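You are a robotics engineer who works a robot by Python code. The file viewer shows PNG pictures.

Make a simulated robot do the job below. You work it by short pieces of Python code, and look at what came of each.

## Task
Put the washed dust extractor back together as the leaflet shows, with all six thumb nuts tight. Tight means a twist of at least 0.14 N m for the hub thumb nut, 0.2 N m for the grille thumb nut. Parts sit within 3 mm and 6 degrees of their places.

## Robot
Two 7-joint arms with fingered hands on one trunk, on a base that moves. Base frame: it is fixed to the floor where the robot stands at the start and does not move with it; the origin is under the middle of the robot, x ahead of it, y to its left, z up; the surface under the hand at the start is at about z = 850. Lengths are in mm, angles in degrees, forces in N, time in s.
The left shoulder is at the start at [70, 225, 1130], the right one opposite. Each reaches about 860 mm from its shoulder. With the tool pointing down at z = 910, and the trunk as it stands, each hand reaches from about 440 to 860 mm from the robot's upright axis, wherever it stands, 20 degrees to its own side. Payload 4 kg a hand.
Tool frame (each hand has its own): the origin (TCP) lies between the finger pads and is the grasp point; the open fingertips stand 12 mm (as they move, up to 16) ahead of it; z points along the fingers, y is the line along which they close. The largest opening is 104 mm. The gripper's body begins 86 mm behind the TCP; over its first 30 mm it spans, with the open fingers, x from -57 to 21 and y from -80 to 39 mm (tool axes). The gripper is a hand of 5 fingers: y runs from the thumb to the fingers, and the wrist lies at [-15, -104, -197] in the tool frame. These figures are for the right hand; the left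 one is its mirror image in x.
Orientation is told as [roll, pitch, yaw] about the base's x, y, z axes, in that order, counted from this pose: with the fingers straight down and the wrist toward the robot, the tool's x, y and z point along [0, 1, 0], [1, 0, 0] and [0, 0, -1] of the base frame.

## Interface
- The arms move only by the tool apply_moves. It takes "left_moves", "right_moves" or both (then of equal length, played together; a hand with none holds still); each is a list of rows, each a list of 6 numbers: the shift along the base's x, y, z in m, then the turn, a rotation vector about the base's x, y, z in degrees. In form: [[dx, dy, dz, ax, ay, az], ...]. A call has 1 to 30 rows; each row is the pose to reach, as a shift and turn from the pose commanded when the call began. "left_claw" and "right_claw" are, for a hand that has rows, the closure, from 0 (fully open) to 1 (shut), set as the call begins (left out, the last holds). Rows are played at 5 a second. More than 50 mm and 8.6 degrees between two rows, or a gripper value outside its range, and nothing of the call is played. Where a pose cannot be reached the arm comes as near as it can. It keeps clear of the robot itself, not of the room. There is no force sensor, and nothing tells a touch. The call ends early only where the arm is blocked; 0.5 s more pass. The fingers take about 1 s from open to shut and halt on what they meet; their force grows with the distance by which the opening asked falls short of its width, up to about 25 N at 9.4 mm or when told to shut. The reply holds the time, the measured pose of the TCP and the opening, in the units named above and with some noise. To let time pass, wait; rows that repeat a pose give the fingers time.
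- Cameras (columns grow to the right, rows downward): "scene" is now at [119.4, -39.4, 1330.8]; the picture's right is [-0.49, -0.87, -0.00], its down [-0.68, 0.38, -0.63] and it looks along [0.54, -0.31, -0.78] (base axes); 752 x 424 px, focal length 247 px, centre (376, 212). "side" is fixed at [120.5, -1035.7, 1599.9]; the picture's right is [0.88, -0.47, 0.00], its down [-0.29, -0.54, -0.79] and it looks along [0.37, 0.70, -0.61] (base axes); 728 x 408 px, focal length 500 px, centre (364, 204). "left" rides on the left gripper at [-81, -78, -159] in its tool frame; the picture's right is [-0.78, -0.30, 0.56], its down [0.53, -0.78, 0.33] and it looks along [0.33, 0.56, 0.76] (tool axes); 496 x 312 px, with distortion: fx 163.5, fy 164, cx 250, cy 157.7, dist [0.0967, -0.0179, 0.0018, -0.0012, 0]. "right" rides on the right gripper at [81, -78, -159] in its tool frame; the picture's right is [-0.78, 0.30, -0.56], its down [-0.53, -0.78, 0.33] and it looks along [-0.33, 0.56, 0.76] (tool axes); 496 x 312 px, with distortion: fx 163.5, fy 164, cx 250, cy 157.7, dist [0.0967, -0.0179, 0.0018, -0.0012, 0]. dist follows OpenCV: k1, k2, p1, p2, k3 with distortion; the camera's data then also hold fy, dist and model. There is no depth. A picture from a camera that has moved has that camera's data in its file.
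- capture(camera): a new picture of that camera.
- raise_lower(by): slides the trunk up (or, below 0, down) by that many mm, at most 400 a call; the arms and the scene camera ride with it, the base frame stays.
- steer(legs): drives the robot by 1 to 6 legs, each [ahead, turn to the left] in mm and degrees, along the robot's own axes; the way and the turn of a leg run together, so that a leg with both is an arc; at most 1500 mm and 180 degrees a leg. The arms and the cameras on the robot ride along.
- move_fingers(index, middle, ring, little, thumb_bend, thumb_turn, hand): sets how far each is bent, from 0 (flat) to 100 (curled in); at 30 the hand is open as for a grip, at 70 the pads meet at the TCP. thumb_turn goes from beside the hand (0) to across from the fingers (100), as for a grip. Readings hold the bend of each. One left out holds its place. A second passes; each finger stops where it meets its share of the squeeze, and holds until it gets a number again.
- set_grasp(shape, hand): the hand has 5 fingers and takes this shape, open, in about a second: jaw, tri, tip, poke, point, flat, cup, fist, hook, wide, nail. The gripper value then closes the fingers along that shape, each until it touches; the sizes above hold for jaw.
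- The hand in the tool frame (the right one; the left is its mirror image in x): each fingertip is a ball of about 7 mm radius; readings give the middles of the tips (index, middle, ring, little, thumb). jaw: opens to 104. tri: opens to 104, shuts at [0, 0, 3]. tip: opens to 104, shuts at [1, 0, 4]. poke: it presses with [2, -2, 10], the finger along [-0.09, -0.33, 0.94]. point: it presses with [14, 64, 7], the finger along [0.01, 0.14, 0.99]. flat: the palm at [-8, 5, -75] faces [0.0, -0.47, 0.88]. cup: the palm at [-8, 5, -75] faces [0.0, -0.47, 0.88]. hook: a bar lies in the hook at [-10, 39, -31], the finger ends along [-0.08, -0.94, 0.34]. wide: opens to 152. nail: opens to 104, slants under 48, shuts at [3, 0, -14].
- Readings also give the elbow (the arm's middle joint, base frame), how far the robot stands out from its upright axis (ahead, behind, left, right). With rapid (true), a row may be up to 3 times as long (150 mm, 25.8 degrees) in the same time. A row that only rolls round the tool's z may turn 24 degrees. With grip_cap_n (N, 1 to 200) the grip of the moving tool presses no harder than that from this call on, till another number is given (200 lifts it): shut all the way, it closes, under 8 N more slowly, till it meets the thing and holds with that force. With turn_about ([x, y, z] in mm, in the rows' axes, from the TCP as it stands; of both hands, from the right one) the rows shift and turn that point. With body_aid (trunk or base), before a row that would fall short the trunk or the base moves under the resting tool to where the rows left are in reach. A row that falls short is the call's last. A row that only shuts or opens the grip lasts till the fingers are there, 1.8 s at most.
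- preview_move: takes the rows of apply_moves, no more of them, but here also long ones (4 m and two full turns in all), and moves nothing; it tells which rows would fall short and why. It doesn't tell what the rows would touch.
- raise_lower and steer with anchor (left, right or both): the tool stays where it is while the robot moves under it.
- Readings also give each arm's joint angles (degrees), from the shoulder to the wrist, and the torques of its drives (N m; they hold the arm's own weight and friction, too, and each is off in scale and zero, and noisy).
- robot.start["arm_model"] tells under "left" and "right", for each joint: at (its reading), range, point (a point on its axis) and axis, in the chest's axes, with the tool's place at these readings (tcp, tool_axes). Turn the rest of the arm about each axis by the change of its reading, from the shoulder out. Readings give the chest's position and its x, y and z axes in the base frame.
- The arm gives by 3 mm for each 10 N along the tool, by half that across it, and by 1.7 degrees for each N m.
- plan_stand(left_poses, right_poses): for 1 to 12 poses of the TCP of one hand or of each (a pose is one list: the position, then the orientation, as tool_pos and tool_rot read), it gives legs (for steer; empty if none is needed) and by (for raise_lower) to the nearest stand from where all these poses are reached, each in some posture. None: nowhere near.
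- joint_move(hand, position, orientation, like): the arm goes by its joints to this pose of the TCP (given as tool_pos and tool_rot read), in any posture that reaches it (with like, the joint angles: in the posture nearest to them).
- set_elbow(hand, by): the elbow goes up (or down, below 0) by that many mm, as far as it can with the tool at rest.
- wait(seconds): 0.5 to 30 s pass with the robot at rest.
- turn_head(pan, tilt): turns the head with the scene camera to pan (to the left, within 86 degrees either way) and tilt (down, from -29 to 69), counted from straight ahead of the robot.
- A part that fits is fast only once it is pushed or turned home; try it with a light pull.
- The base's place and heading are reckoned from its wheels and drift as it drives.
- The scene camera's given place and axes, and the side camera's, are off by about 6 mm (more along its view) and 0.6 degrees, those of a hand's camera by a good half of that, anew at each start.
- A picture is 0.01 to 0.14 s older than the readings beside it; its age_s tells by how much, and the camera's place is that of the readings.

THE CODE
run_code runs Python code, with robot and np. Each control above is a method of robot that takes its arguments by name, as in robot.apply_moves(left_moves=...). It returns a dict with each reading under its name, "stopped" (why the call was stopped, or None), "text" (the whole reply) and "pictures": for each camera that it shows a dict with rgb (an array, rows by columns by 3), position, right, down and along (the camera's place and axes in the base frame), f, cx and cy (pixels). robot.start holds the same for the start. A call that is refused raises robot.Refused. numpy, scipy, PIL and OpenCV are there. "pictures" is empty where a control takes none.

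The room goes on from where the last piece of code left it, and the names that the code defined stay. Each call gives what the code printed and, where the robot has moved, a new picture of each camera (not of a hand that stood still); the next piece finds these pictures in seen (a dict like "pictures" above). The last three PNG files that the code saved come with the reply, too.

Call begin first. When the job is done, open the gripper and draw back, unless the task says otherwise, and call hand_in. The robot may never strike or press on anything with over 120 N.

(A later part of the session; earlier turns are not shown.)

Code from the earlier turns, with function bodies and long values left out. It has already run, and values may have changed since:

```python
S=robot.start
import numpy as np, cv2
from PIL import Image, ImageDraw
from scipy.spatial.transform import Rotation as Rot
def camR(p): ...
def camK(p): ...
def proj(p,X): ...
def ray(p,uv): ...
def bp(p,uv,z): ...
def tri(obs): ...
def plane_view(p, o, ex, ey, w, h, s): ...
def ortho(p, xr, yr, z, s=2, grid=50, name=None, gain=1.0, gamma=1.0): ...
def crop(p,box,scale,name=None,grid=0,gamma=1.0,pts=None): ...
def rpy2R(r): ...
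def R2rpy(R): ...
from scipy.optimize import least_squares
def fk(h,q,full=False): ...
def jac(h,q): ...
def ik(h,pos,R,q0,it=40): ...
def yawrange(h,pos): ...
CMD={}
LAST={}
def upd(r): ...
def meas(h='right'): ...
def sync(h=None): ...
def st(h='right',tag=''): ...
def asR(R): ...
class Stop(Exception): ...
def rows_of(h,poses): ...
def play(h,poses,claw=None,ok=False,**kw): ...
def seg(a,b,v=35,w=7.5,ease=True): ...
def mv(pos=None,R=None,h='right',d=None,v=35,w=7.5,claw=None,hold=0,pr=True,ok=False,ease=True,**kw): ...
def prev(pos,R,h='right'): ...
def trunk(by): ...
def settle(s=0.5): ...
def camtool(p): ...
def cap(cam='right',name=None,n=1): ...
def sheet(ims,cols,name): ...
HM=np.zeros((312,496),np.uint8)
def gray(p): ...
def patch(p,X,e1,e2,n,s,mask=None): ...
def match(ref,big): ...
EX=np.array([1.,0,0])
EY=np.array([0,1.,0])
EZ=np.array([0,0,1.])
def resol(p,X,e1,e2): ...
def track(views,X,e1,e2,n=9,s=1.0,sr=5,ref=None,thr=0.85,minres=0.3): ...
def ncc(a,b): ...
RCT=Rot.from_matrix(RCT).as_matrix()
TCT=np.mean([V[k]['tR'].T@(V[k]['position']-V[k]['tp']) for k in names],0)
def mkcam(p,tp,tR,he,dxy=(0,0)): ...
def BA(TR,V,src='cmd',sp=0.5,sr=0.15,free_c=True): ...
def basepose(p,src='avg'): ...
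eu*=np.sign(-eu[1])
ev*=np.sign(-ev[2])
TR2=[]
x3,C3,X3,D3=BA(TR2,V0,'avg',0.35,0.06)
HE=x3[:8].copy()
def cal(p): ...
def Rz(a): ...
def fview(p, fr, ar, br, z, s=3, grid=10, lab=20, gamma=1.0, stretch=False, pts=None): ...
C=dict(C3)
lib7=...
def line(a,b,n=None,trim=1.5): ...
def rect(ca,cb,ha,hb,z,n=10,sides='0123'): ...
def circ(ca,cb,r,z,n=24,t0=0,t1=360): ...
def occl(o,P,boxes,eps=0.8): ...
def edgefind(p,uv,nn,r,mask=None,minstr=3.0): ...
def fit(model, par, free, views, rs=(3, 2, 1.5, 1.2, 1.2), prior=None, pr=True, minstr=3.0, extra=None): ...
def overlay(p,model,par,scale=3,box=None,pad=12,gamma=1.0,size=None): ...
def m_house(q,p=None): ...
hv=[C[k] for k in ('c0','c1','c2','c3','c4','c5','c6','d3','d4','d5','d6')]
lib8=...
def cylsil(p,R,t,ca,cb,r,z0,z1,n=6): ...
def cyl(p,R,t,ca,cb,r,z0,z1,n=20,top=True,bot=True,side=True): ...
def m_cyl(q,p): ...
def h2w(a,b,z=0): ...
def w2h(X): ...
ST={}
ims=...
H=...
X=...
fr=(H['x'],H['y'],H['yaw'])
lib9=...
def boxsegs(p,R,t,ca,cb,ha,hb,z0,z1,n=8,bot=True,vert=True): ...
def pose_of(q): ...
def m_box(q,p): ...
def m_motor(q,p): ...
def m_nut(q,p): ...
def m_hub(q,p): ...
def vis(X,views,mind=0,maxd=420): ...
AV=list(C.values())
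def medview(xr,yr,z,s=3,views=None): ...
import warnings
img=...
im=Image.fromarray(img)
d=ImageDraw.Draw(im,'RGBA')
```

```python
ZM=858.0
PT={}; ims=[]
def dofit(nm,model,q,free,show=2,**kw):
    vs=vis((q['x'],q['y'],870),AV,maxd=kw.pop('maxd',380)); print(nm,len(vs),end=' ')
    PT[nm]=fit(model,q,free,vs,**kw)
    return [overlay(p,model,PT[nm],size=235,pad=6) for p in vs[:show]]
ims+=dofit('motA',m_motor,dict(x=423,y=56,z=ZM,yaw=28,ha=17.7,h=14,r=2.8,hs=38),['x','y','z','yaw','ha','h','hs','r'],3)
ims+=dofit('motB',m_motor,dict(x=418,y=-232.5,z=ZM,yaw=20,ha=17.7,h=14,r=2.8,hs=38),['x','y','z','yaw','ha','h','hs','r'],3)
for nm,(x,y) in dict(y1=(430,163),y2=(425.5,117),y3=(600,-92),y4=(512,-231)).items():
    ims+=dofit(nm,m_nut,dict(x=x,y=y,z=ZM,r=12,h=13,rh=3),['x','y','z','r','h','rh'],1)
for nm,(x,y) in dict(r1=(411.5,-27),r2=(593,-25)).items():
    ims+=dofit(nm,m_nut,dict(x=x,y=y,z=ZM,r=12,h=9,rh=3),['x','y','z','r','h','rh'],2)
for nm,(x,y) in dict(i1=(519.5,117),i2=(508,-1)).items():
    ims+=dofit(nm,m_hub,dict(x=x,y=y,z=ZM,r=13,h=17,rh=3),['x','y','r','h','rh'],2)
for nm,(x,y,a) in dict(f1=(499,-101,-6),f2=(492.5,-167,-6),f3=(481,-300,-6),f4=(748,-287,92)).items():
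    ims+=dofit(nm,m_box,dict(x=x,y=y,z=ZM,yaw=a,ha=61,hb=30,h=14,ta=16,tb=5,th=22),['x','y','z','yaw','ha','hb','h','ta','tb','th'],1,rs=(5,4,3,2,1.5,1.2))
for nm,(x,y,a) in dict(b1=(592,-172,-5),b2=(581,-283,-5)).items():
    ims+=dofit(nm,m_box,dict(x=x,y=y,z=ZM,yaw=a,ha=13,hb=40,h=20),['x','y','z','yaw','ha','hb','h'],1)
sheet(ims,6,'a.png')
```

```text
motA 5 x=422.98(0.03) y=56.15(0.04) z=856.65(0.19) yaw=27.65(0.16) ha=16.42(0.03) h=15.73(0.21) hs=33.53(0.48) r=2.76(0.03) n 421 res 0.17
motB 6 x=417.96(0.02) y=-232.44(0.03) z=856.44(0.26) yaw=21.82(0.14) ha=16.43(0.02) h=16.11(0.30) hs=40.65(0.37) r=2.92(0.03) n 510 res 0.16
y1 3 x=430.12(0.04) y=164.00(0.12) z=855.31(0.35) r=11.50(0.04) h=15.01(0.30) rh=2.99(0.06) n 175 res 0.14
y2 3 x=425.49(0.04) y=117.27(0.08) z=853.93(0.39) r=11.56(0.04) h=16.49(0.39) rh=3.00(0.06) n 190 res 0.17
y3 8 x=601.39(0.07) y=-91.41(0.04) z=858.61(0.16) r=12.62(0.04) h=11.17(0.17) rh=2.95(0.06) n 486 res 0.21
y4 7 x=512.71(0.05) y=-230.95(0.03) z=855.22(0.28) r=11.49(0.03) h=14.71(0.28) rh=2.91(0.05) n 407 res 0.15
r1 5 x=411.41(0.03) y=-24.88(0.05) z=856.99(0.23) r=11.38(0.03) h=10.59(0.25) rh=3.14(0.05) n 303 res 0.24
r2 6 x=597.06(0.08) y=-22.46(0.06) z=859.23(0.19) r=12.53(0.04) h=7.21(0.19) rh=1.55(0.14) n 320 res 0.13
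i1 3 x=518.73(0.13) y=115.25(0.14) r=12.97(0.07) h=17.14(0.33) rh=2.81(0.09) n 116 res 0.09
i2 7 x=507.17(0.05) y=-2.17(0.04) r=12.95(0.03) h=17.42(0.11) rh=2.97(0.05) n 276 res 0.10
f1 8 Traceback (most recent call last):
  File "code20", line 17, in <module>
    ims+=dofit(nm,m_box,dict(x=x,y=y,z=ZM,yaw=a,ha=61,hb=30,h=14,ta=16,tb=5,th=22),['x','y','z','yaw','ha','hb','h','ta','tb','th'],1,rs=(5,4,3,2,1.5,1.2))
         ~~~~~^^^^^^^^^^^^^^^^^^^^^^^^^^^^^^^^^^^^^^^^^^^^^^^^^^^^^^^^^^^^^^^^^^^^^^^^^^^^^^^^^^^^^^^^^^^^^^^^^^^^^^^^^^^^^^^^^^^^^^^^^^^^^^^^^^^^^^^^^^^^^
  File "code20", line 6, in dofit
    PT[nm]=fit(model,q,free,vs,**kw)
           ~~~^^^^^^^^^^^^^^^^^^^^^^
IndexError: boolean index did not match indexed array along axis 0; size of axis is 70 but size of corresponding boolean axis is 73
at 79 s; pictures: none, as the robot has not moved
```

```python
lib7=lib7.replace("""q=dict(par); q[k]+=0.01; R2,t2,P2,_,_=pts(q,p)
                J.append(((proj(p,P2[ok]@R2.T+t2)-uv[ok])*nn[ok]).sum(1)/0.01)""","""for ep in (0.01,-0.01):
                    q=dict(par); q[k]+=ep; R2,t2,P2,_,_=pts(q,p)
                    if len(P2)==len(P) and np.abs(P2-P).max()<0.5: break
                J.append(((proj(p,P2[ok]@R2.T+t2)-uv[ok])*nn[ok]).sum(1)/ep)""")
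exec(lib7)
for nm,(x,y,a) in dict(f1=(499,-101,-6),f2=(492.5,-167,-6),f3=(481,-300,-6),f4=(748,-287,92)).items():
    ims+=dofit(nm,m_box,dict(x=x,y=y,z=ZM,yaw=a,ha=61,hb=30,h=14,ta=16,tb=5,th=22),['x','y','z','yaw','ha','hb','h','ta','tb','th'],1,rs=(5,4,3,2,1.5,1.2),maxd=450)
for nm,(x,y,a) in dict(b1=(592,-172,-5),b2=(581,-283,-5)).items():
    ims+=dofit(nm,m_box,dict(x=x,y=y,z=ZM,yaw=a,ha=13,hb=40,h=20),['x','y','z','yaw','ha','hb','h'],1)
sheet(ims,6,'a.png')
```

```text
f1 8 x=498.45(0.05) y=-100.61(0.04) z=846.41(0.36) yaw=-5.58(0.06) ha=59.82(0.05) hb=28.59(0.05) h=23.73(0.36) ta=16.66(0.06) tb=5.62(0.05) th=38.41(0.36) n 588 res 0.17
f2 9 x=491.10(0.04) y=-167.43(0.03) z=857.85(0.24) yaw=-5.63(0.05) ha=59.07(0.04) hb=29.54(0.04) h=15.06(0.26) ta=17.02(0.05) tb=5.62(0.05) th=27.53(0.26) n 712 res 0.19
f3 11 x=479.60(0.03) y=-300.88(0.03) z=856.63(0.27) yaw=-5.59(0.05) ha=57.28(0.04) hb=29.03(0.04) h=15.69(0.29) ta=15.45(0.04) tb=5.70(0.04) th=28.41(0.29) n 876 res 0.21
f4 6 x=749.79(0.21) y=-286.45(0.05) z=853.98(0.24) yaw=90.67(0.11) ha=57.08(0.06) hb=26.20(0.10) h=19.60(0.19) ta=16.32(0.09) tb=11.67(0.15) th=25.33(0.21) n 517 res 0.15
b1 9 x=588.81(0.06) y=-172.99(0.03) z=858.12(0.15) yaw=-5.68(0.08) ha=12.51(0.05) hb=39.57(0.04) h=20.08(0.15) n 545 res 0.14
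b2 7 x=577.63(0.06) y=-282.54(0.04) z=858.42(0.16) yaw=-5.62(0.09) ha=12.46(0.05) hb=39.63(0.04) h=20.08(0.17) n 437 res 0.11
at 79 s; pictures: a.png
```

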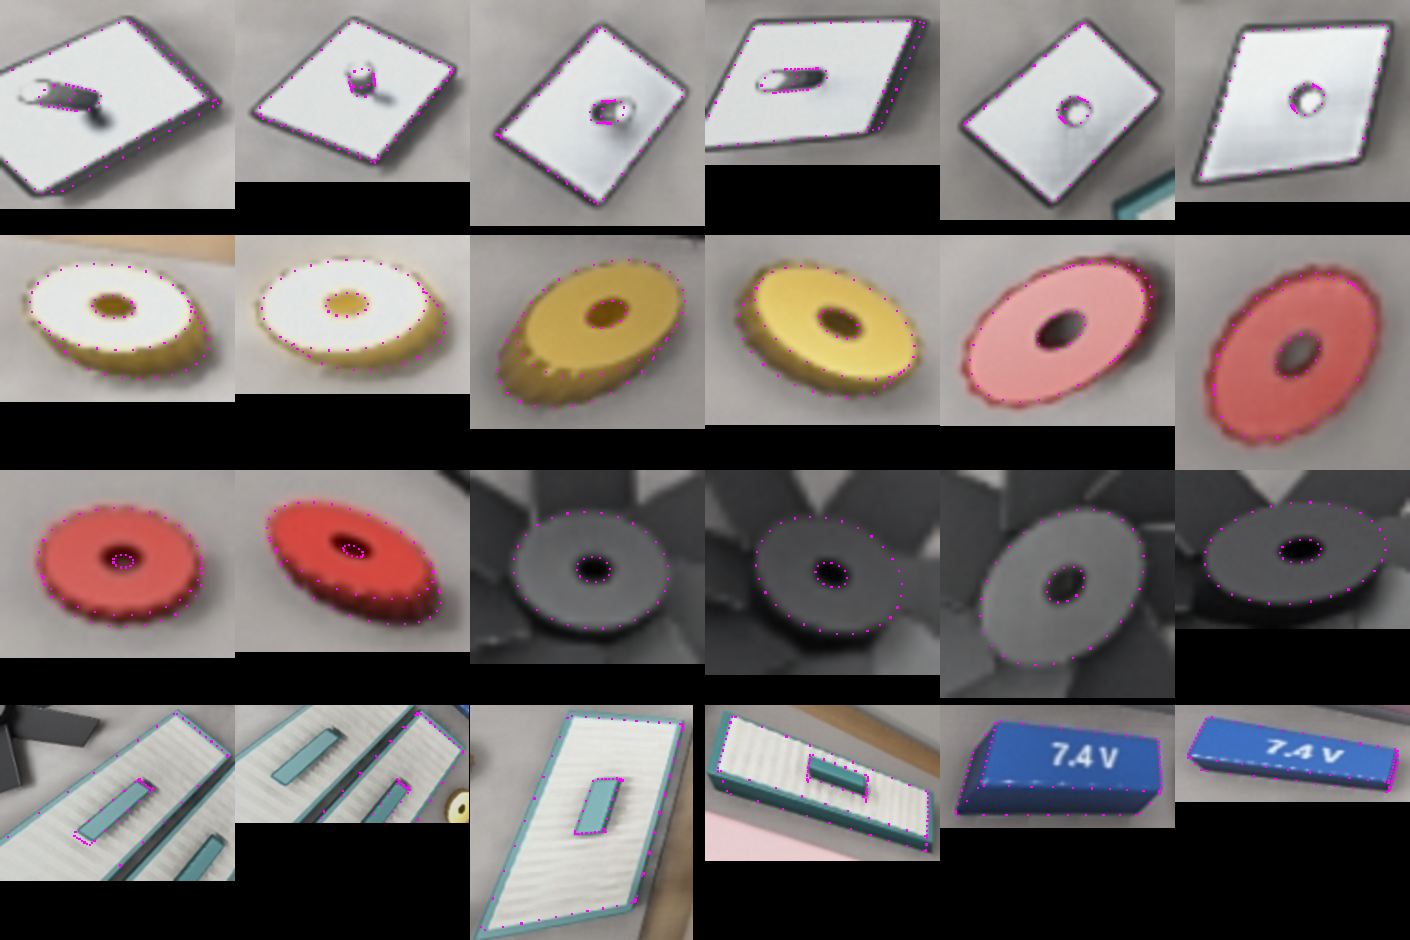

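```python
mv((480,-420,1080),0)
SH={}; ims=[]
for sh in ('tip','tri','nail','jaw'):
    upd(robot.set_grasp(shape=sh,hand='right')); SH[sh]=[]
    for c in (0.4,0.55,0.65,0.75,0.9):
        mv(claw=c,pr=False); SH[sh].append((c,LAST['right_opening'],np.array(LAST['right_fingertips'])))
        print(sh,c,LAST['right_opening'],LAST['right_fingertips'],LAST['right_bend'])
        if c==0.65:
            p=cap('right'); s=cap('side'); uv=proj(s,CMD['right'][0]+[-20,0,50]).astype(int)
            ims+=[crop(p,(200,110,340,260),2.5),crop(s,(uv[0]-62,uv[1]-62,uv[0]+62,uv[1]+62),3)]
sheet(ims,4,'a.png')
```

```text
r pos [ 480.6 -421.1 1080.7] rot [-0.1, -0.2, 0.1] dev [ 0.6 -1.1  0.7] [-0.1 -0.2  0.1] open 0.0 q [7, 66, 9, 117, 61, -80, 21] 
tip 0.4 58.5 [[-0.4, 35.5, 3.6], [-9.1, -4.1, -46.4], [-25.2, -6.4, -55.8], [-36.4, -7.4, -61.1], [0.6, -36.2, 3.6]] [47.0, 93.0, 95.0, 96.0, 48.0, 100.0]
tip 0.55 45.3 [[-0.5, 29.4, 3.9], [-9.1, -4.1, -46.4], [-24.3, -7.0, -54.7], [-36.4, -7.4, -61.1], [0.2, -30.4, 1.6]] [52.0, 93.0, 95.0, 96.0, 53.0, 100.0]
tip 0.65 32.5 [[0.1, 25.1, 4.0], [-9.1, -4.1, -46.4], [-24.3, -7.0, -54.7], [-36.4, -7.4, -61.1], [0.3, -24.9, 3.8]] [55.0, 93.0, 95.0, 96.0, 57.0, 100.0]
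tip 0.75 22.7 [[-0.1, 19.9, 4.0], [-9.1, -4.1, -46.4], [-24.8, -7.8, -56.0], [-36.4, -7.4, -61.1], [-0.3, -20.4, 3.5]] [59.0, 93.0, 95.0, 96.0, 62.0, 100.0]
tip 0.9 10.6 [[1.2, 12.3, 3.4], [-9.1, -4.1, -46.4], [-24.9, -7.1, -54.6], [-36.4, -7.4, -61.1], [0.3, -11.8, 2.5]] [66.0, 93.0, 95.0, 96.0, 66.0, 100.0]
tri 0.4 62.1 [[9.0, 38.6, 4.3], [-9.4, 37.9, 3.6], [-24.9, -7.1, -54.6], [-37.4, -7.3, -61.7], [0.6, -39.1, 2.7]] [46.0, 46.0, 95.0, 96.0, 46.0, 100.0]
tri 0.55 45.9 [[9.3, 29.6, 4.2], [-9.7, 30.0, 2.6], [-24.9, -7.1, -54.6], [-36.0, -8.5, -60.5], [0.4, -30.0, 2.7]] [52.0, 52.0, 95.0, 96.0, 52.0, 100.0]
tri 0.65 37.5 [[8.5, 24.9, 4.1], [-8.6, 25.1, 3.7], [-24.9, -7.1, -54.6], [-36.8, -8.8, -61.7], [0.7, -25.7, 1.6]] [56.0, 56.0, 95.0, 96.0, 55.0, 100.0]
tri 0.75 26.9 [[8.8, 19.7, 4.3], [-9.2, 19.9, 3.9], [-24.9, -6.9, -55.9], [-35.6, -8.2, -61.8], [0.3, -19.6, 2.3]] [60.0, 60.0, 95.0, 96.0, 59.0, 100.0]
tri 0.9 12.4 [[8.1, 12.1, 4.3], [-7.7, 11.9, 3.8], [-24.2, -6.8, -54.9], [-36.4, -7.9, -61.5], [-0.7, -13.6, 2.9]] [66.0, 66.0, 95.0, 96.0, 65.0, 100.0]
nail 0.4 62.1 [[0.5, 38.0, -3.0], [-8.7, -4.9, -48.3], [-24.4, -7.4, -56.2], [-37.0, -7.5, -62.0], [1.5, -39.6, -3.3]] [49.0, 93.0, 95.0, 96.0, 39.0, 100.0]
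nail 0.55 46.6 [[1.4, 29.2, -14.3], [-8.7, -4.9, -48.3], [-24.4, -7.4, -56.2], [-37.0, -7.5, -62.0], [1.4, -31.0, -14.9]] [62.0, 93.0, 95.0, 96.0, 39.0, 100.0]
nail 0.65 35.8 [[1.8, 23.9, -14.3], [-8.7, -4.9, -48.3], [-24.4, -7.4, -56.2], [-36.8, -7.9, -62.0], [1.5, -26.4, -15.4]] [69.0, 93.0, 95.0, 96.0, 45.0, 100.0]
nail 0.75 25.8 [[2.4, 19.9, -13.9], [-8.7, -4.1, -47.2], [-24.4, -7.4, -56.2], [-36.6, -7.1, -62.3], [1.2, -20.3, -14.9]] [71.0, 93.0, 95.0, 96.0, 50.0, 100.0]
nail 0.9 11.0 [[3.4, 11.6, -13.6], [-8.2, -4.3, -48.0], [-24.4, -7.4, -56.2], [-36.5, -7.2, -61.8], [2.3, -13.2, -15.4]] [74.0, 93.0, 95.0, 96.0, 50.0, 100.0]
jaw 0.4 62.0 [[6.4, 37.5, 3.9], [-11.5, 37.9, 3.5], [-27.6, 39.3, -0.4], [-43.0, 41.5, -12.0], [0.1, -39.4, 3.2]] [46.0, 46.0, 46.0, 46.0, 46.0, 100.0]
jaw 0.55 46.6 [[6.2, 30.2, 4.4], [-10.9, 30.4, 3.6], [-28.3, 30.6, 0.4], [-43.1, 33.5, -12.2], [-0.7, -32.7, 3.0]] [52.0, 52.0, 52.0, 52.0, 53.0, 100.0]
jaw 0.65 35.0 [[5.7, 24.6, 4.1], [-11.6, 24.6, 4.3], [-27.8, 26.1, 0.0], [-43.1, 28.0, -11.5], [-0.4, -22.9, 1.6]] [57.0, 56.0, 56.0, 56.0, 57.0, 100.0]
jaw 0.75 24.8 [[5.1, 18.6, 4.2], [-11.3, 19.5, 4.4], [-28.5, 20.3, 0.4], [-43.9, 22.4, -11.9], [0.2, -19.4, 2.3]] [61.0, 60.0, 60.0, 60.0, 60.0, 100.0]
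jaw 0.9 9.7 [[5.9, 6.8, 2.3], [-11.3, 9.6, 2.9], [-28.3, 13.4, -0.3], [-42.5, 14.3, -11.8], [-0.1, -4.2, -0.3]] [71.0, 68.0, 66.0, 66.0, 76.0, 100.0]
at 107 s; pictures: scene, right, side, a.png
```

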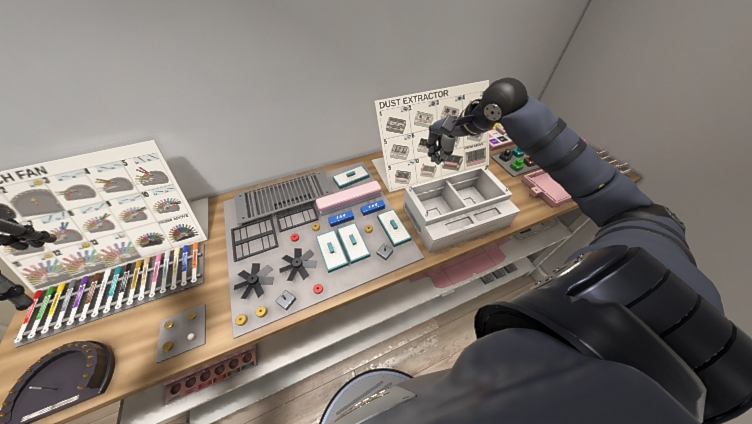

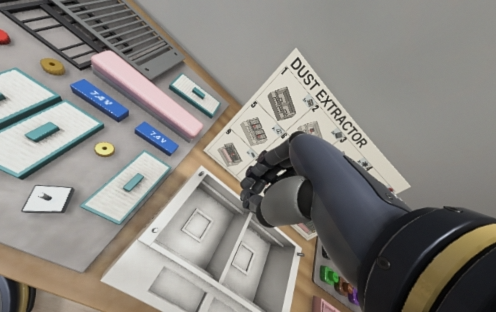

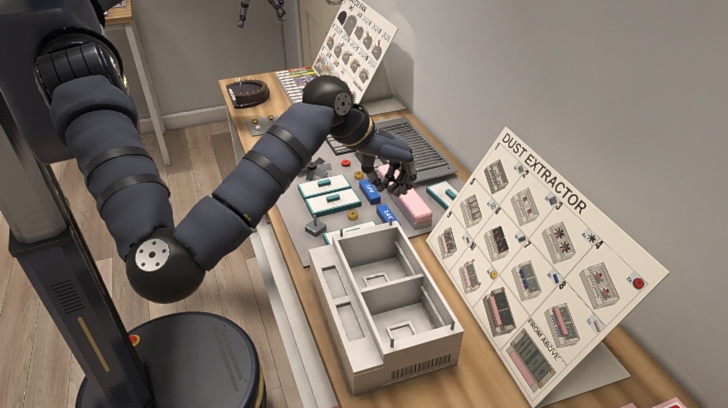

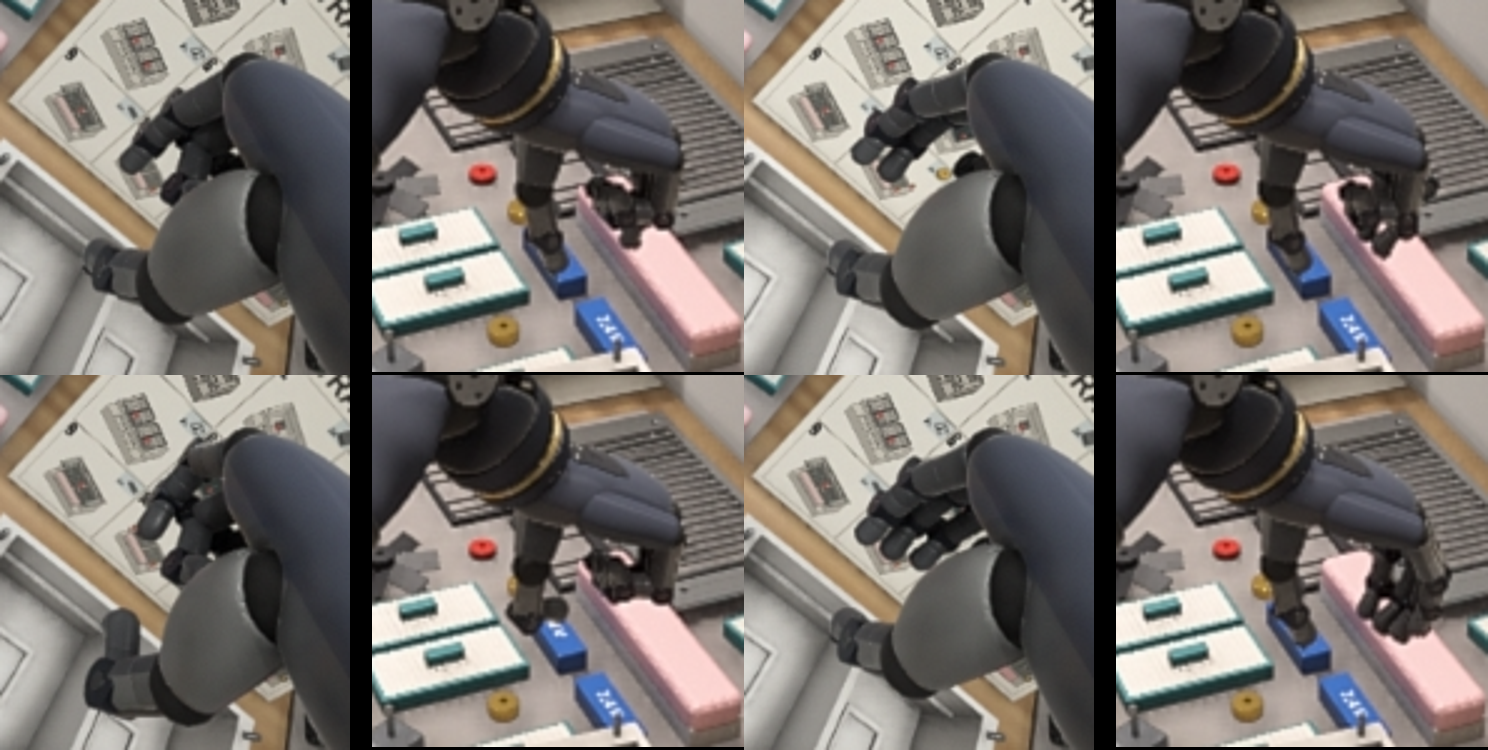

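```python
upd(robot.set_grasp(shape='tri',hand='right'))
s=cap('side')
pos=np.array([420,-520,1100.]); al=pos+[0,0,60]-s['position']; al/=np.linalg.norm(al); rt=np.cross(al,EZ); rt/=np.linalg.norm(rt); dn_=np.cross(al,rt)
Rv=np.array([al,rt,dn_]).T
print(R2rpy(Rv),prev(pos,Rv)[:80])
mv(pos,Rv,claw=0.52)
def toolview(s,h='right',yr=(-130,90),zr=(-170,30),sc=3.2):
    p,R=meas(h); o=p+R@np.array([0,yr[0],zr[0]])
    im=Image.fromarray(plane_view(s,o,R[:,1],R[:,2],yr[1]-yr[0],zr[1]-zr[0],sc)); im=im.point(lambda v:int(255*(v/255)**0.6)); d=ImageDraw.Draw(im,'RGBA')
    for y in range(yr[0]//10*10,yr[1],10):
        d.line([((y-yr[0])*sc,0),((y-yr[0])*sc,im.height)],fill=(0,255,255,90 if y%20==0 else 30))
        if y%20==0: d.text(((y-yr[0])*sc,0),str(y),fill='red')
    for z in range(zr[0]//10*10,zr[1],10):
        d.line([(0,(z-zr[0])*sc),(im.width,(z-zr[0])*sc)],fill=(0,255,255,90 if z%20==0 else 30))
        if z%20==0: d.text((0,(z-zr[0])*sc),str(z),fill='red')
    for t in LAST[h+'_fingertips']:
        u=(t[1]-yr[0])*sc; v=(t[2]-zr[0])*sc; d.ellipse([u-7*sc,v-7*sc,u+7*sc,v+7*sc],outline='yellow')
    return im
# calibrate side camera on the leaflet and housing tracks
s=cap('side',n=3); S0=dict(S['pictures']['side']); S0['cam']='side'
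def locate(p,tracks,refs,n=8,s=1.5,sr=6,thr=0.8,mask=None,sp=10,sa=1.5,pr=True,minres=0.2):
    q=dict(p)
    for rep in range(2):
        Xs=[];uv=[]
        for X,e1,e2,rp in tracks:
            b=patch(q,X,e1,e2,n+sr,s,mask)
            if b is None or resol(q,X,e1,e2)<minres: continue
            m=match(rp(n,s),cv2.GaussianBlur(b,(0,0),0.7))
            if m and m[1]>thr: Xs.append(X); uv.append(proj(q,X+s*(m[0][0]*e1+m[0][1]*e2)))
        Xs=np.array(Xs);uv=np.array(uv)
        def mk(x):
            o=dict(p); o['position']=np.array(p['position'])+x[:3]; o['right'],o['down'],o['along']=camR(p)@Rot.from_rotvec(np.radians(x[3:])).as_matrix().T; return o
        r=least_squares(lambda x:np.r_[(proj(mk(x),Xs)-uv).ravel()/0.25,x[:3]/sp,x[3:]/sa],np.zeros(6),loss='soft_l1'); q=mk(r.x); sr=3
    if pr: print('locate n',len(Xs),np.round(r.x,2).tolist(),'res',np.median(np.abs(proj(q,Xs)-uv)).round(2))
    return q
def mkref(p,X,e1,e2):
    cache={}
    def f(n,s):
        if (n,s) not in cache:
            a=patch(p,X,e1,e2,n,s)
            cache[(n,s)]=cv2.GaussianBlur(a,(0,0),0.8) if a is not None else np.random.rand(2*n+1,2*n+1).astype(np.float32)
        return cache[(n,s)]
    return f
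TK=[]
for X,tr in zip(X3,TR2):
    e1,e2=(eu,ev) if tr[2]=='L' else (EX,EY)
    k=max(tr[1],key=lambda k:resol(C[k],X,e1,e2)); TK.append((X,e1,e2,mkref(C[k],X,e1,e2)))
TKL=[t for t,tr in zip(TK,TR2) if tr[2]=='L']
SIDE=locate(S0,TK,None,s=2.0,sr=8)
def side(n=1):
    q=dict(SIDE); q['rgb']=cap('side',n=n)['rgb']; q.pop('g',None); q.pop('f32',None); return q
a=toolview(side(2))
upd(robot.set_grasp(shape='nail',hand='right')); mv(claw=0.7,hold=2,pr=False)
b=toolview(side(2))
sheet([a,b],2,'a.png')
```

```text
[-36.4   0.  -30.1] every row is in reach
right fingertips at the last pose, as now bent (base frame
 r pos [ 419.3 -519.  1100. ] rot [-36.5, -0.1, -30.2] dev [-0.7  1.   0. ] [-0.1 -0.  -0.1] open 49.4 q [23, 73, -16, 122, 28, -110, 37] 
locate n 303 [-5.16, -5.1, 1.46, -0.01, 0.09, 0.01] res 0.09
at 113 s; pictures: scene, right, side, a.png
```

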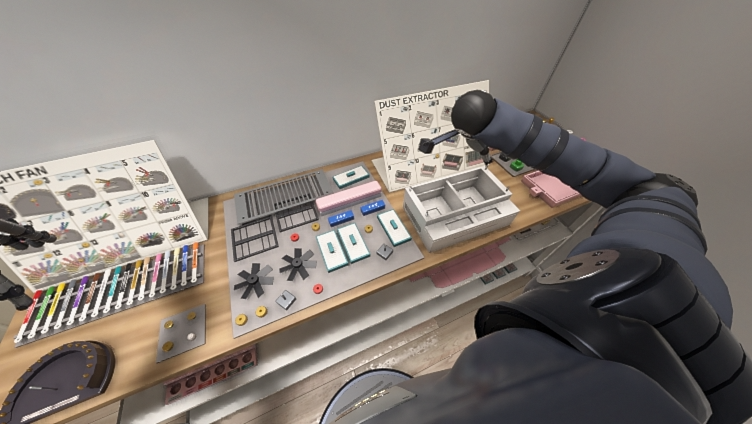

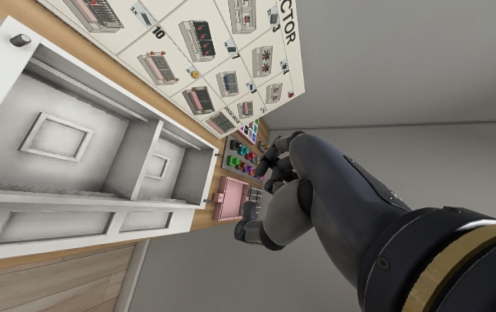

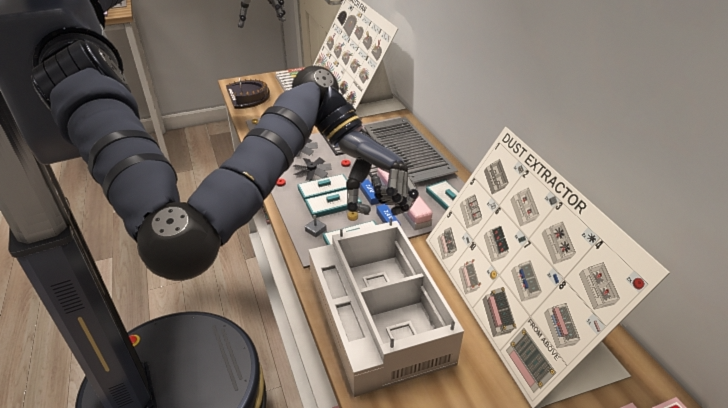

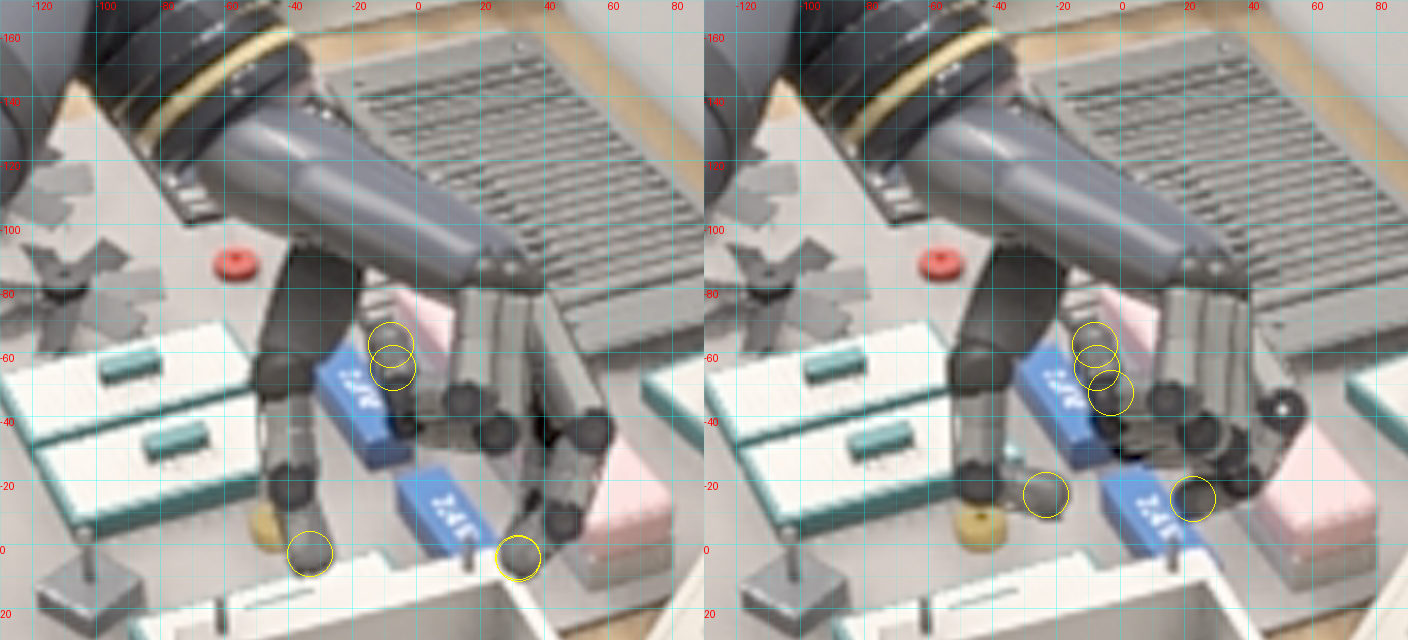

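```python
lib10=r'''
OFF=np.array([0.2,0.1,0.45])
def HR(yaw,tilt=0.):  # tilt>0: the top of the hand leans to the thumb side
    return rpy2R([0,-tilt,yaw])
def cl(op): return float(np.clip(1-op/104,0,1))
def tipsw(h='right'):
    p,R=meas(h); return np.array(LAST[h+'_fingertips'])@R.T+p
def shape(s,op=None,h='right'):
    upd(robot.set_grasp(shape=s,hand=h))
    if op is not None: mv(h=h,claw=cl(op),pr=False)
def look(n=1,name=None):
    p=cal(cap('right',name,n)); p['bp']=basepose(p0:=p) if False else None
    Rc=camR(p); tR=(RCT.T@Rot.from_rotvec(np.radians(HE[3:6])).as_matrix().T@Rc).T
    p['TR']=tR; p['TP']=p['position']-tR@(TCT+HE[:3])
    p['mask']=handmask(p)
    return p
def handmask(p,pad=2.0):
    m=np.zeros((312,496),np.uint8)
    cv2.fillPoly(m,[np.array([(256,212),(266,186),(288,174),(285,135),(298,127),(320,130),(375,175),(420,203),(496,200),(496,312),(345,312),(312,245),(275,248),(258,238)])],1)
    T=p['tips']
    def cap_(a,b,r):
        for t in np.linspace(0,1,8):
            X=p['TP']+p['TR']@(np.array(a)*(1-t)+np.array(b)*t); uv=proj(p,X); d=(X-p['position'])@p['along']
            cv2.circle(m,(int(uv[0]*4),int(uv[1]*4)),int(4*(r+pad)*163.5/d),1,-1,shift=2)
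    for i in range(4):
        t=T[i]
        if t[2]>-25:
            a=t+[0,14,-12]; b=np.array([t[0]+(2 if i==0 else -2),t[1]*0.7+32,-36]); cap_(t,a,7.3); cap_(a,b,8.5); cap_(b,[t[0],30,-85],9)
        else: cap_(t,[t[0],-2,t[2]+18],8); cap_([t[0],-2,t[2]+18],[t[0],30,t[2]+22],8.5)
    t=T[4]; a=np.array([t[0],t[1]*0.6-21,-19]); cap_(t,a,8); cap_(a,[0,a[1]*0.5-22,-55],10.5)
    return m
def showmask(p,box=(180,110,340,270),sc=4):
    im=np.array(crop(p,box,sc)); m=cv2.resize(p['mask'][box[1]:box[3],box[0]:box[2]],(im.shape[1],im.shape[0]),interpolation=cv2.INTER_NEAREST)
    e=cv2.morphologyEx(m,cv2.MORPH_GRADIENT,np.ones((2,2),np.uint8)); im[e>0]=(0,255,0); return Image.fromarray(im)
def at(P,R,tp=(0,0,0)):
    # command so that tool-frame point tp lands on world point P
    return np.array(P,float)-asR(R)@np.array(tp,float)-OFF
'''
exec(lib10)
for k in('motA','motB'): PT[k].update(z=858.3,h=14.2,hs=39)
ZM=858.3
shape('tri',52)
q=PT['motB']; Rg=HR(q['yaw'],3)
mv((q['x'],q['y'],1020),Rg)
mv(at((q['x'],q['y'],ZM+50),Rg,(0,0,3.3)),Rg)
p=look(); print(p['TP']-CMD['right'][0])
def m_motor(q,p):
    R,t=pose_of(q); s=rect(0,0,q['ha'],q['ha'],q['h'],10)+cyl(p,R,t,0,0,q['r'],q['h'],q['hs'],10)
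    o=R.T@(np.array(p['position'])-t); w=q.get('w',18); v_=[o[0]>w,o[1]<-w,o[0]<-w,o[1]>w]
    s+=rect(0,0,w,w,0.5,10,''.join(str(i) for i in range(4) if v_[i]))
    return R,t,s,[]
q['w']=18
q2=fit(m_motor,q,['x','y','yaw','hs','w'],[p],rs=(2,1.5,1.2))
sheet([overlay(p,m_motor,q2,size=600),showmask(p)],2,'a.png')
```

```text
r pos [ 416.1 -231.9 1019.7] rot [-0.1, -2.9, 22.0] dev [-1.9  0.5 -0.3] [-0.1  0.1  0.2] open 51.6 q [9, 58, -14, 139, 47, -75, 28] 
 r pos [ 418.  -233.4  911.7] rot [-0.1, -2.9, 22.0] dev [ 0.4 -0.8  0.6] [-0.1  0.1  0.2] open 51.6 q [-3, 53, -20, 129, 33, -60, 23] 
[ 0.1 -0.6  0.1]
x=415.86(0.45) y=-230.74(0.29) yaw=14.17(2.11) hs=44.08(0.91) w=16.81(1.16) n 34 res 0.46
at 120 s; pictures: scene, right, side, a.png
```

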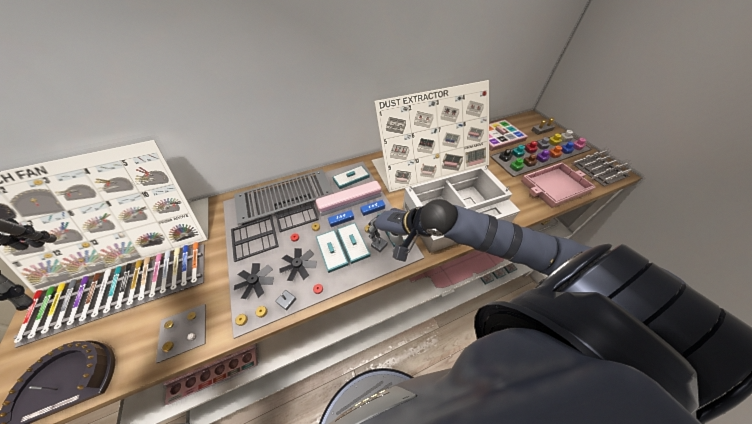

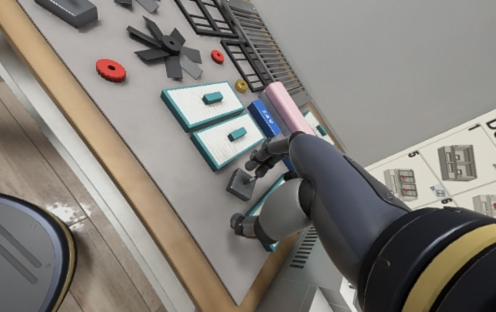

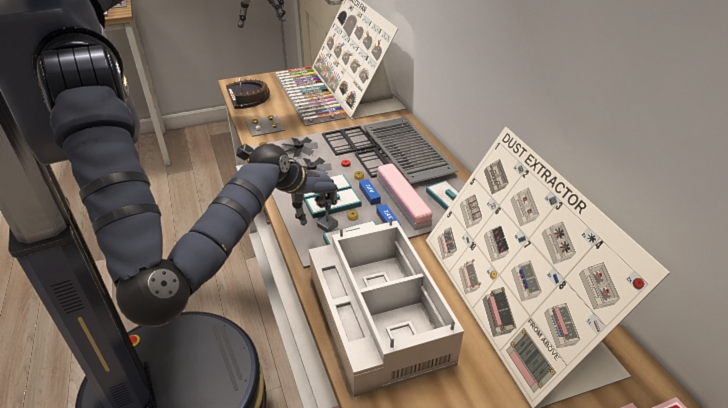

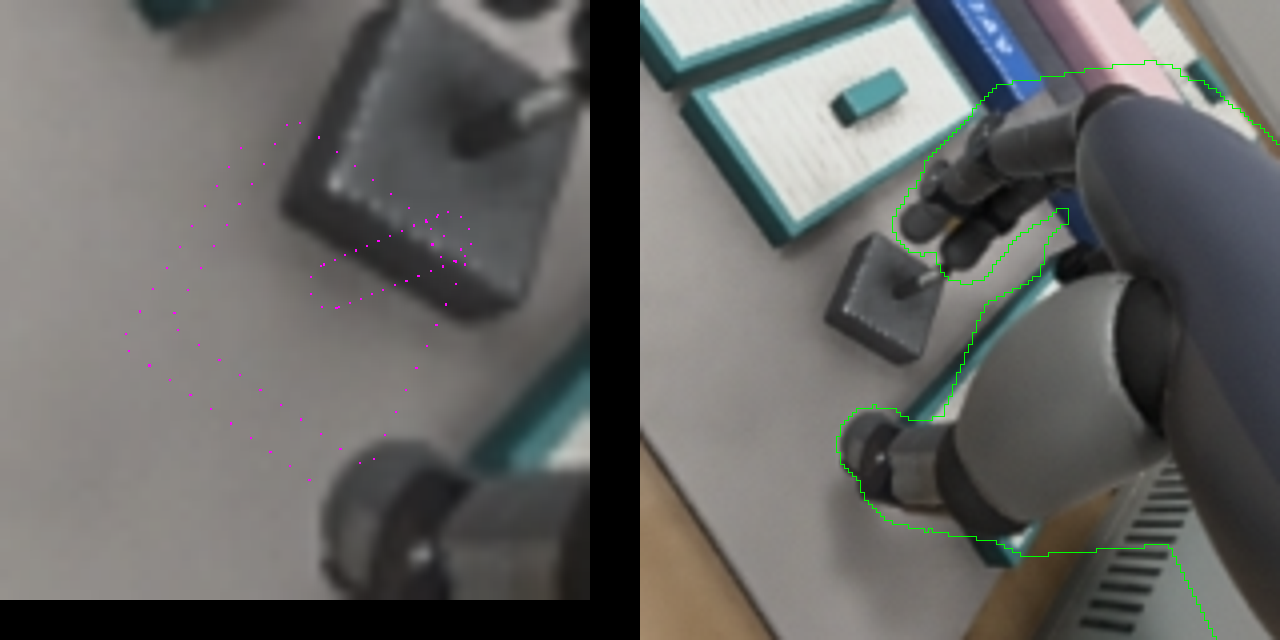

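```python
p=look()
print(p['position'],cap('right')['position'],p['TP'])
sheet([overlay(p,m_box,PT['f2'],size=500),overlay(p,m_nut,PT['r1'],size=500),overlay(p,m_motor,PT['motB'],size=500)],3,'a.png')
s=side(); sc=cap('scene')
print(PT['motB'])
sheet([overlay(s,m_motor,PT['motB'],size=500),overlay(C['c9'],m_motor,PT['motB'],size=500),overlay(C['d2'],m_motor,PT['motB'],size=500)],3,'b.png')
```

```text
[ 307.9 -186.3 1066.8] [ 306.8 -190.1 1064.2] [ 417.7 -233.2  911.2]
{'x': np.float64(417.9632940310299), 'y': np.float64(-232.4377221330887), 'z': 858.3, 'yaw': np.float64(21.815014845681194), 'ha': np.float64(16.43060169703497), 'h': 14.2, 'r': np.float64(2.9166492883411093), 'hs': 39, '_n': 510, '_res': 0.15679280357358216, 'w': 18}
at 120 s; pictures: a.png, b.png
```

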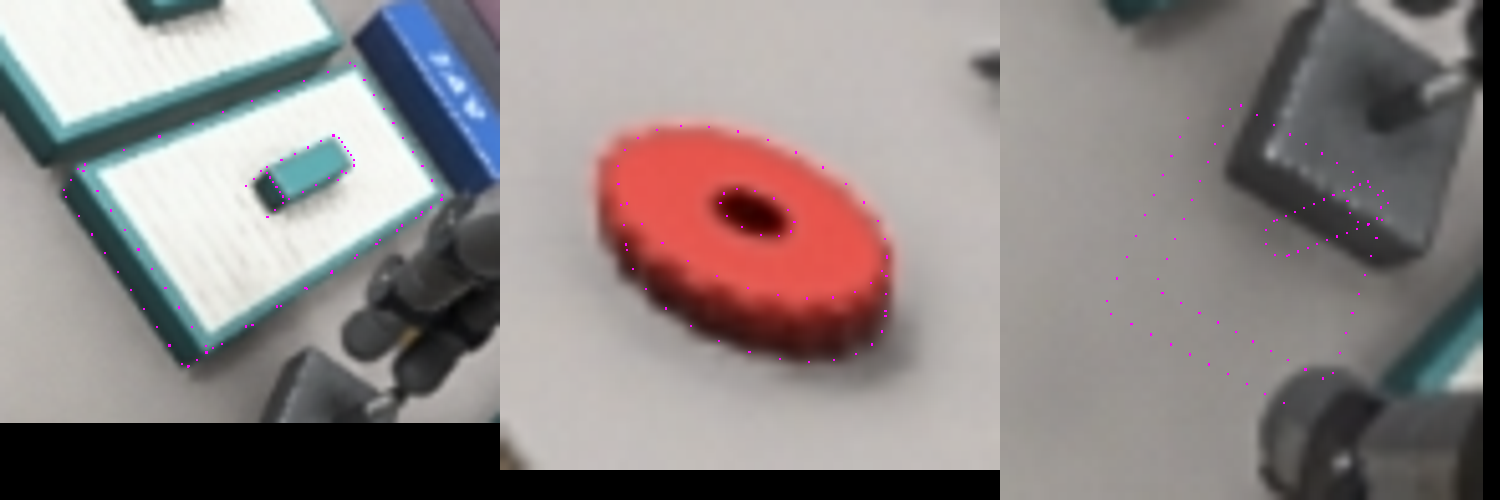

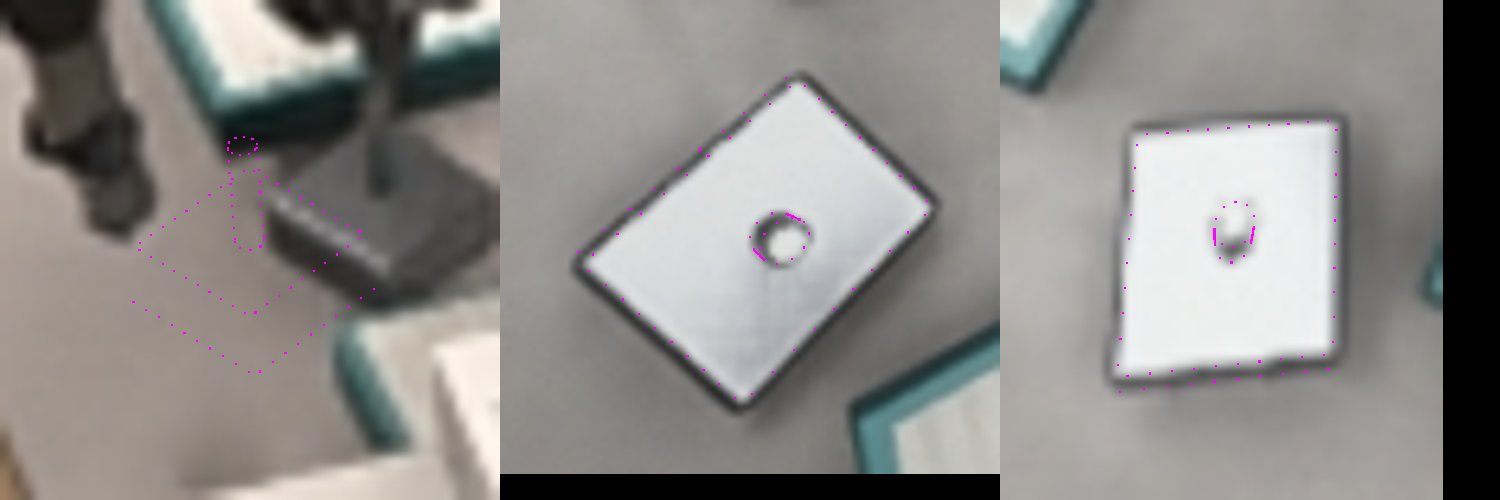

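```python
X,e=tri([(p,(246.5,183.0)),(s,proj(s,np.array([418,-232.4,872.5]))+np.array([130,-50])/500*44)]); print(X,e)
print(bp(p,(246.5,183.0),872.5))
X=bp(p,(246.5,183.0),872.5)
q2=dict(PT['motB'],x=X[0],y=X[1]); q2=fit(m_motor,q2,['x','y','z','yaw'],[p,s],rs=(4,3,2,1.5,1.2))
print(tipsw())
sheet([overlay(p,m_motor,q2,size=500),overlay(s,m_motor,q2,size=500,pad=25,gamma=0.6)],3,'a.png')
```

```text
[ 447.1 -232.5  875.2] [[-0.5, 0.6], [0.3, -0.4]]
[ 450.6 -233.1  872.5]
x=447.37(0.13) y=-231.40(0.09) z=858.92(0.19) yaw=20.67(0.54) n 178 res 0.28
[[ 445.3 -212.8  909.5]
 [ 452.4 -230.1  909.9]
 [ 418.2 -260.5  966.3]
 [ 421.5 -271.7  973.1]
 [ 387.4 -246.1  906.5]]
at 120 s; pictures: a.png
```

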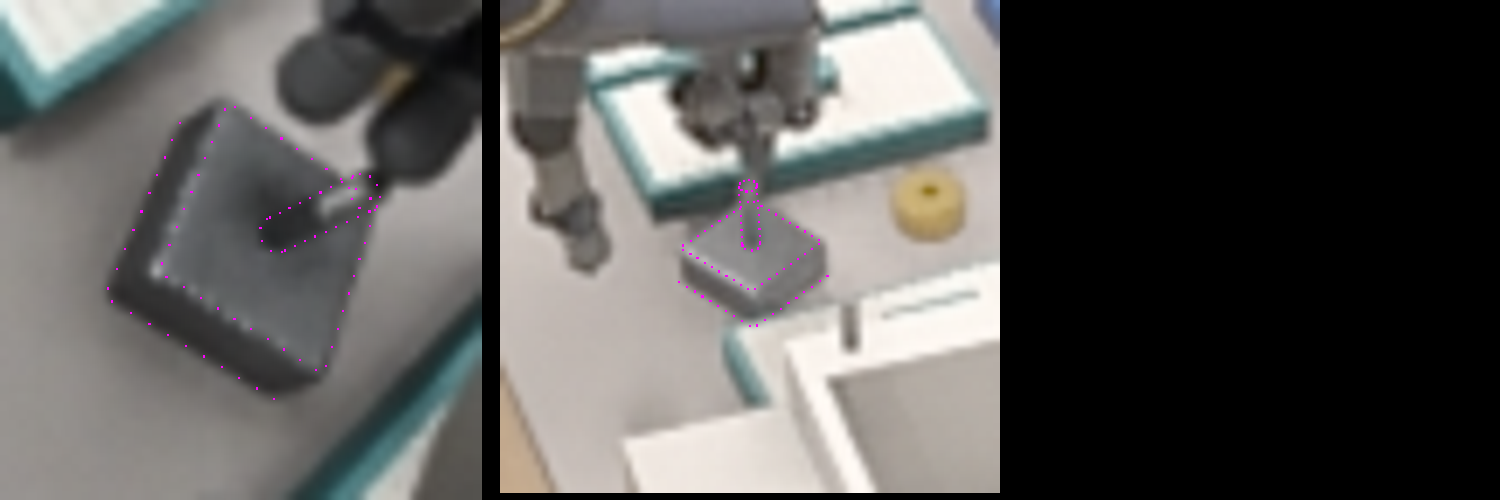

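```python
PT['motB'].update(x=q2['x'],y=q2['y'],yaw=q2['yaw']); q=PT['motB']; Rg=HR(q['yaw'],3)
mv(d=(0,0,12),pr=False)
mv(at((q['x'],q['y'],ZM+58),Rg,(0,0,3.3)),Rg,v=15,claw=cl(50))
p=look(); q2=fit(m_motor,q,['x','y','yaw'],[p,side()],rs=(3,2,1.5,1.2)); a=overlay(p,m_motor,q2,size=400)
if q2['_res']<0.35 and q2['_n']>100 and np.hypot(q2['x']-q['x'],q2['y']-q['y'])<2:
    q=PT['motB']=q2; Rg=HR(q['yaw'],3)
    mv(at((q['x'],q['y'],ZM+10),Rg,(0,0,3.3)),Rg,v=12)
    p=look(); q2=fit(m_motor,q,['x','y','yaw'],[p],rs=(3,2,1.5,1.2)); print(tipsw(),p['TP'])
sheet([a,overlay(p,m_motor,q2,size=400)],2,'a.png')
```

```text
r pos [ 448.7 -231.4  920.7] rot [0.0, -2.9, 21.0] dev [1.7 0.2 1.6] [-0.   0.1  0.3] open 50.4 q [4, 50, -22, 126, 35, -63, 22] 
x=448.34(0.09) y=-231.23(0.09) yaw=20.86(0.51) n 176 res 0.24
 r pos [ 448.4 -231.2  871.2] rot [0.0, -2.9, 21.0] dev [0.4 0.2 0.1] [-0.   0.1  0.1] open 50.4 q [1, 48, -24, 120, 30, -57, 20] 
x=447.81(0.10) y=-231.88(0.10) yaw=21.96(0.53) n 73 res 0.27
[[ 475.3 -211.9  869.3]
 [ 481.5 -228.6  868.8]
 [ 448.2 -258.4  925.8]
 [ 451.2 -269.6  932.5]
 [ 418.1 -243.1  867.1]] [ 448.6 -230.9  871.1]
at 123 s; pictures: scene, right, side, a.png
```

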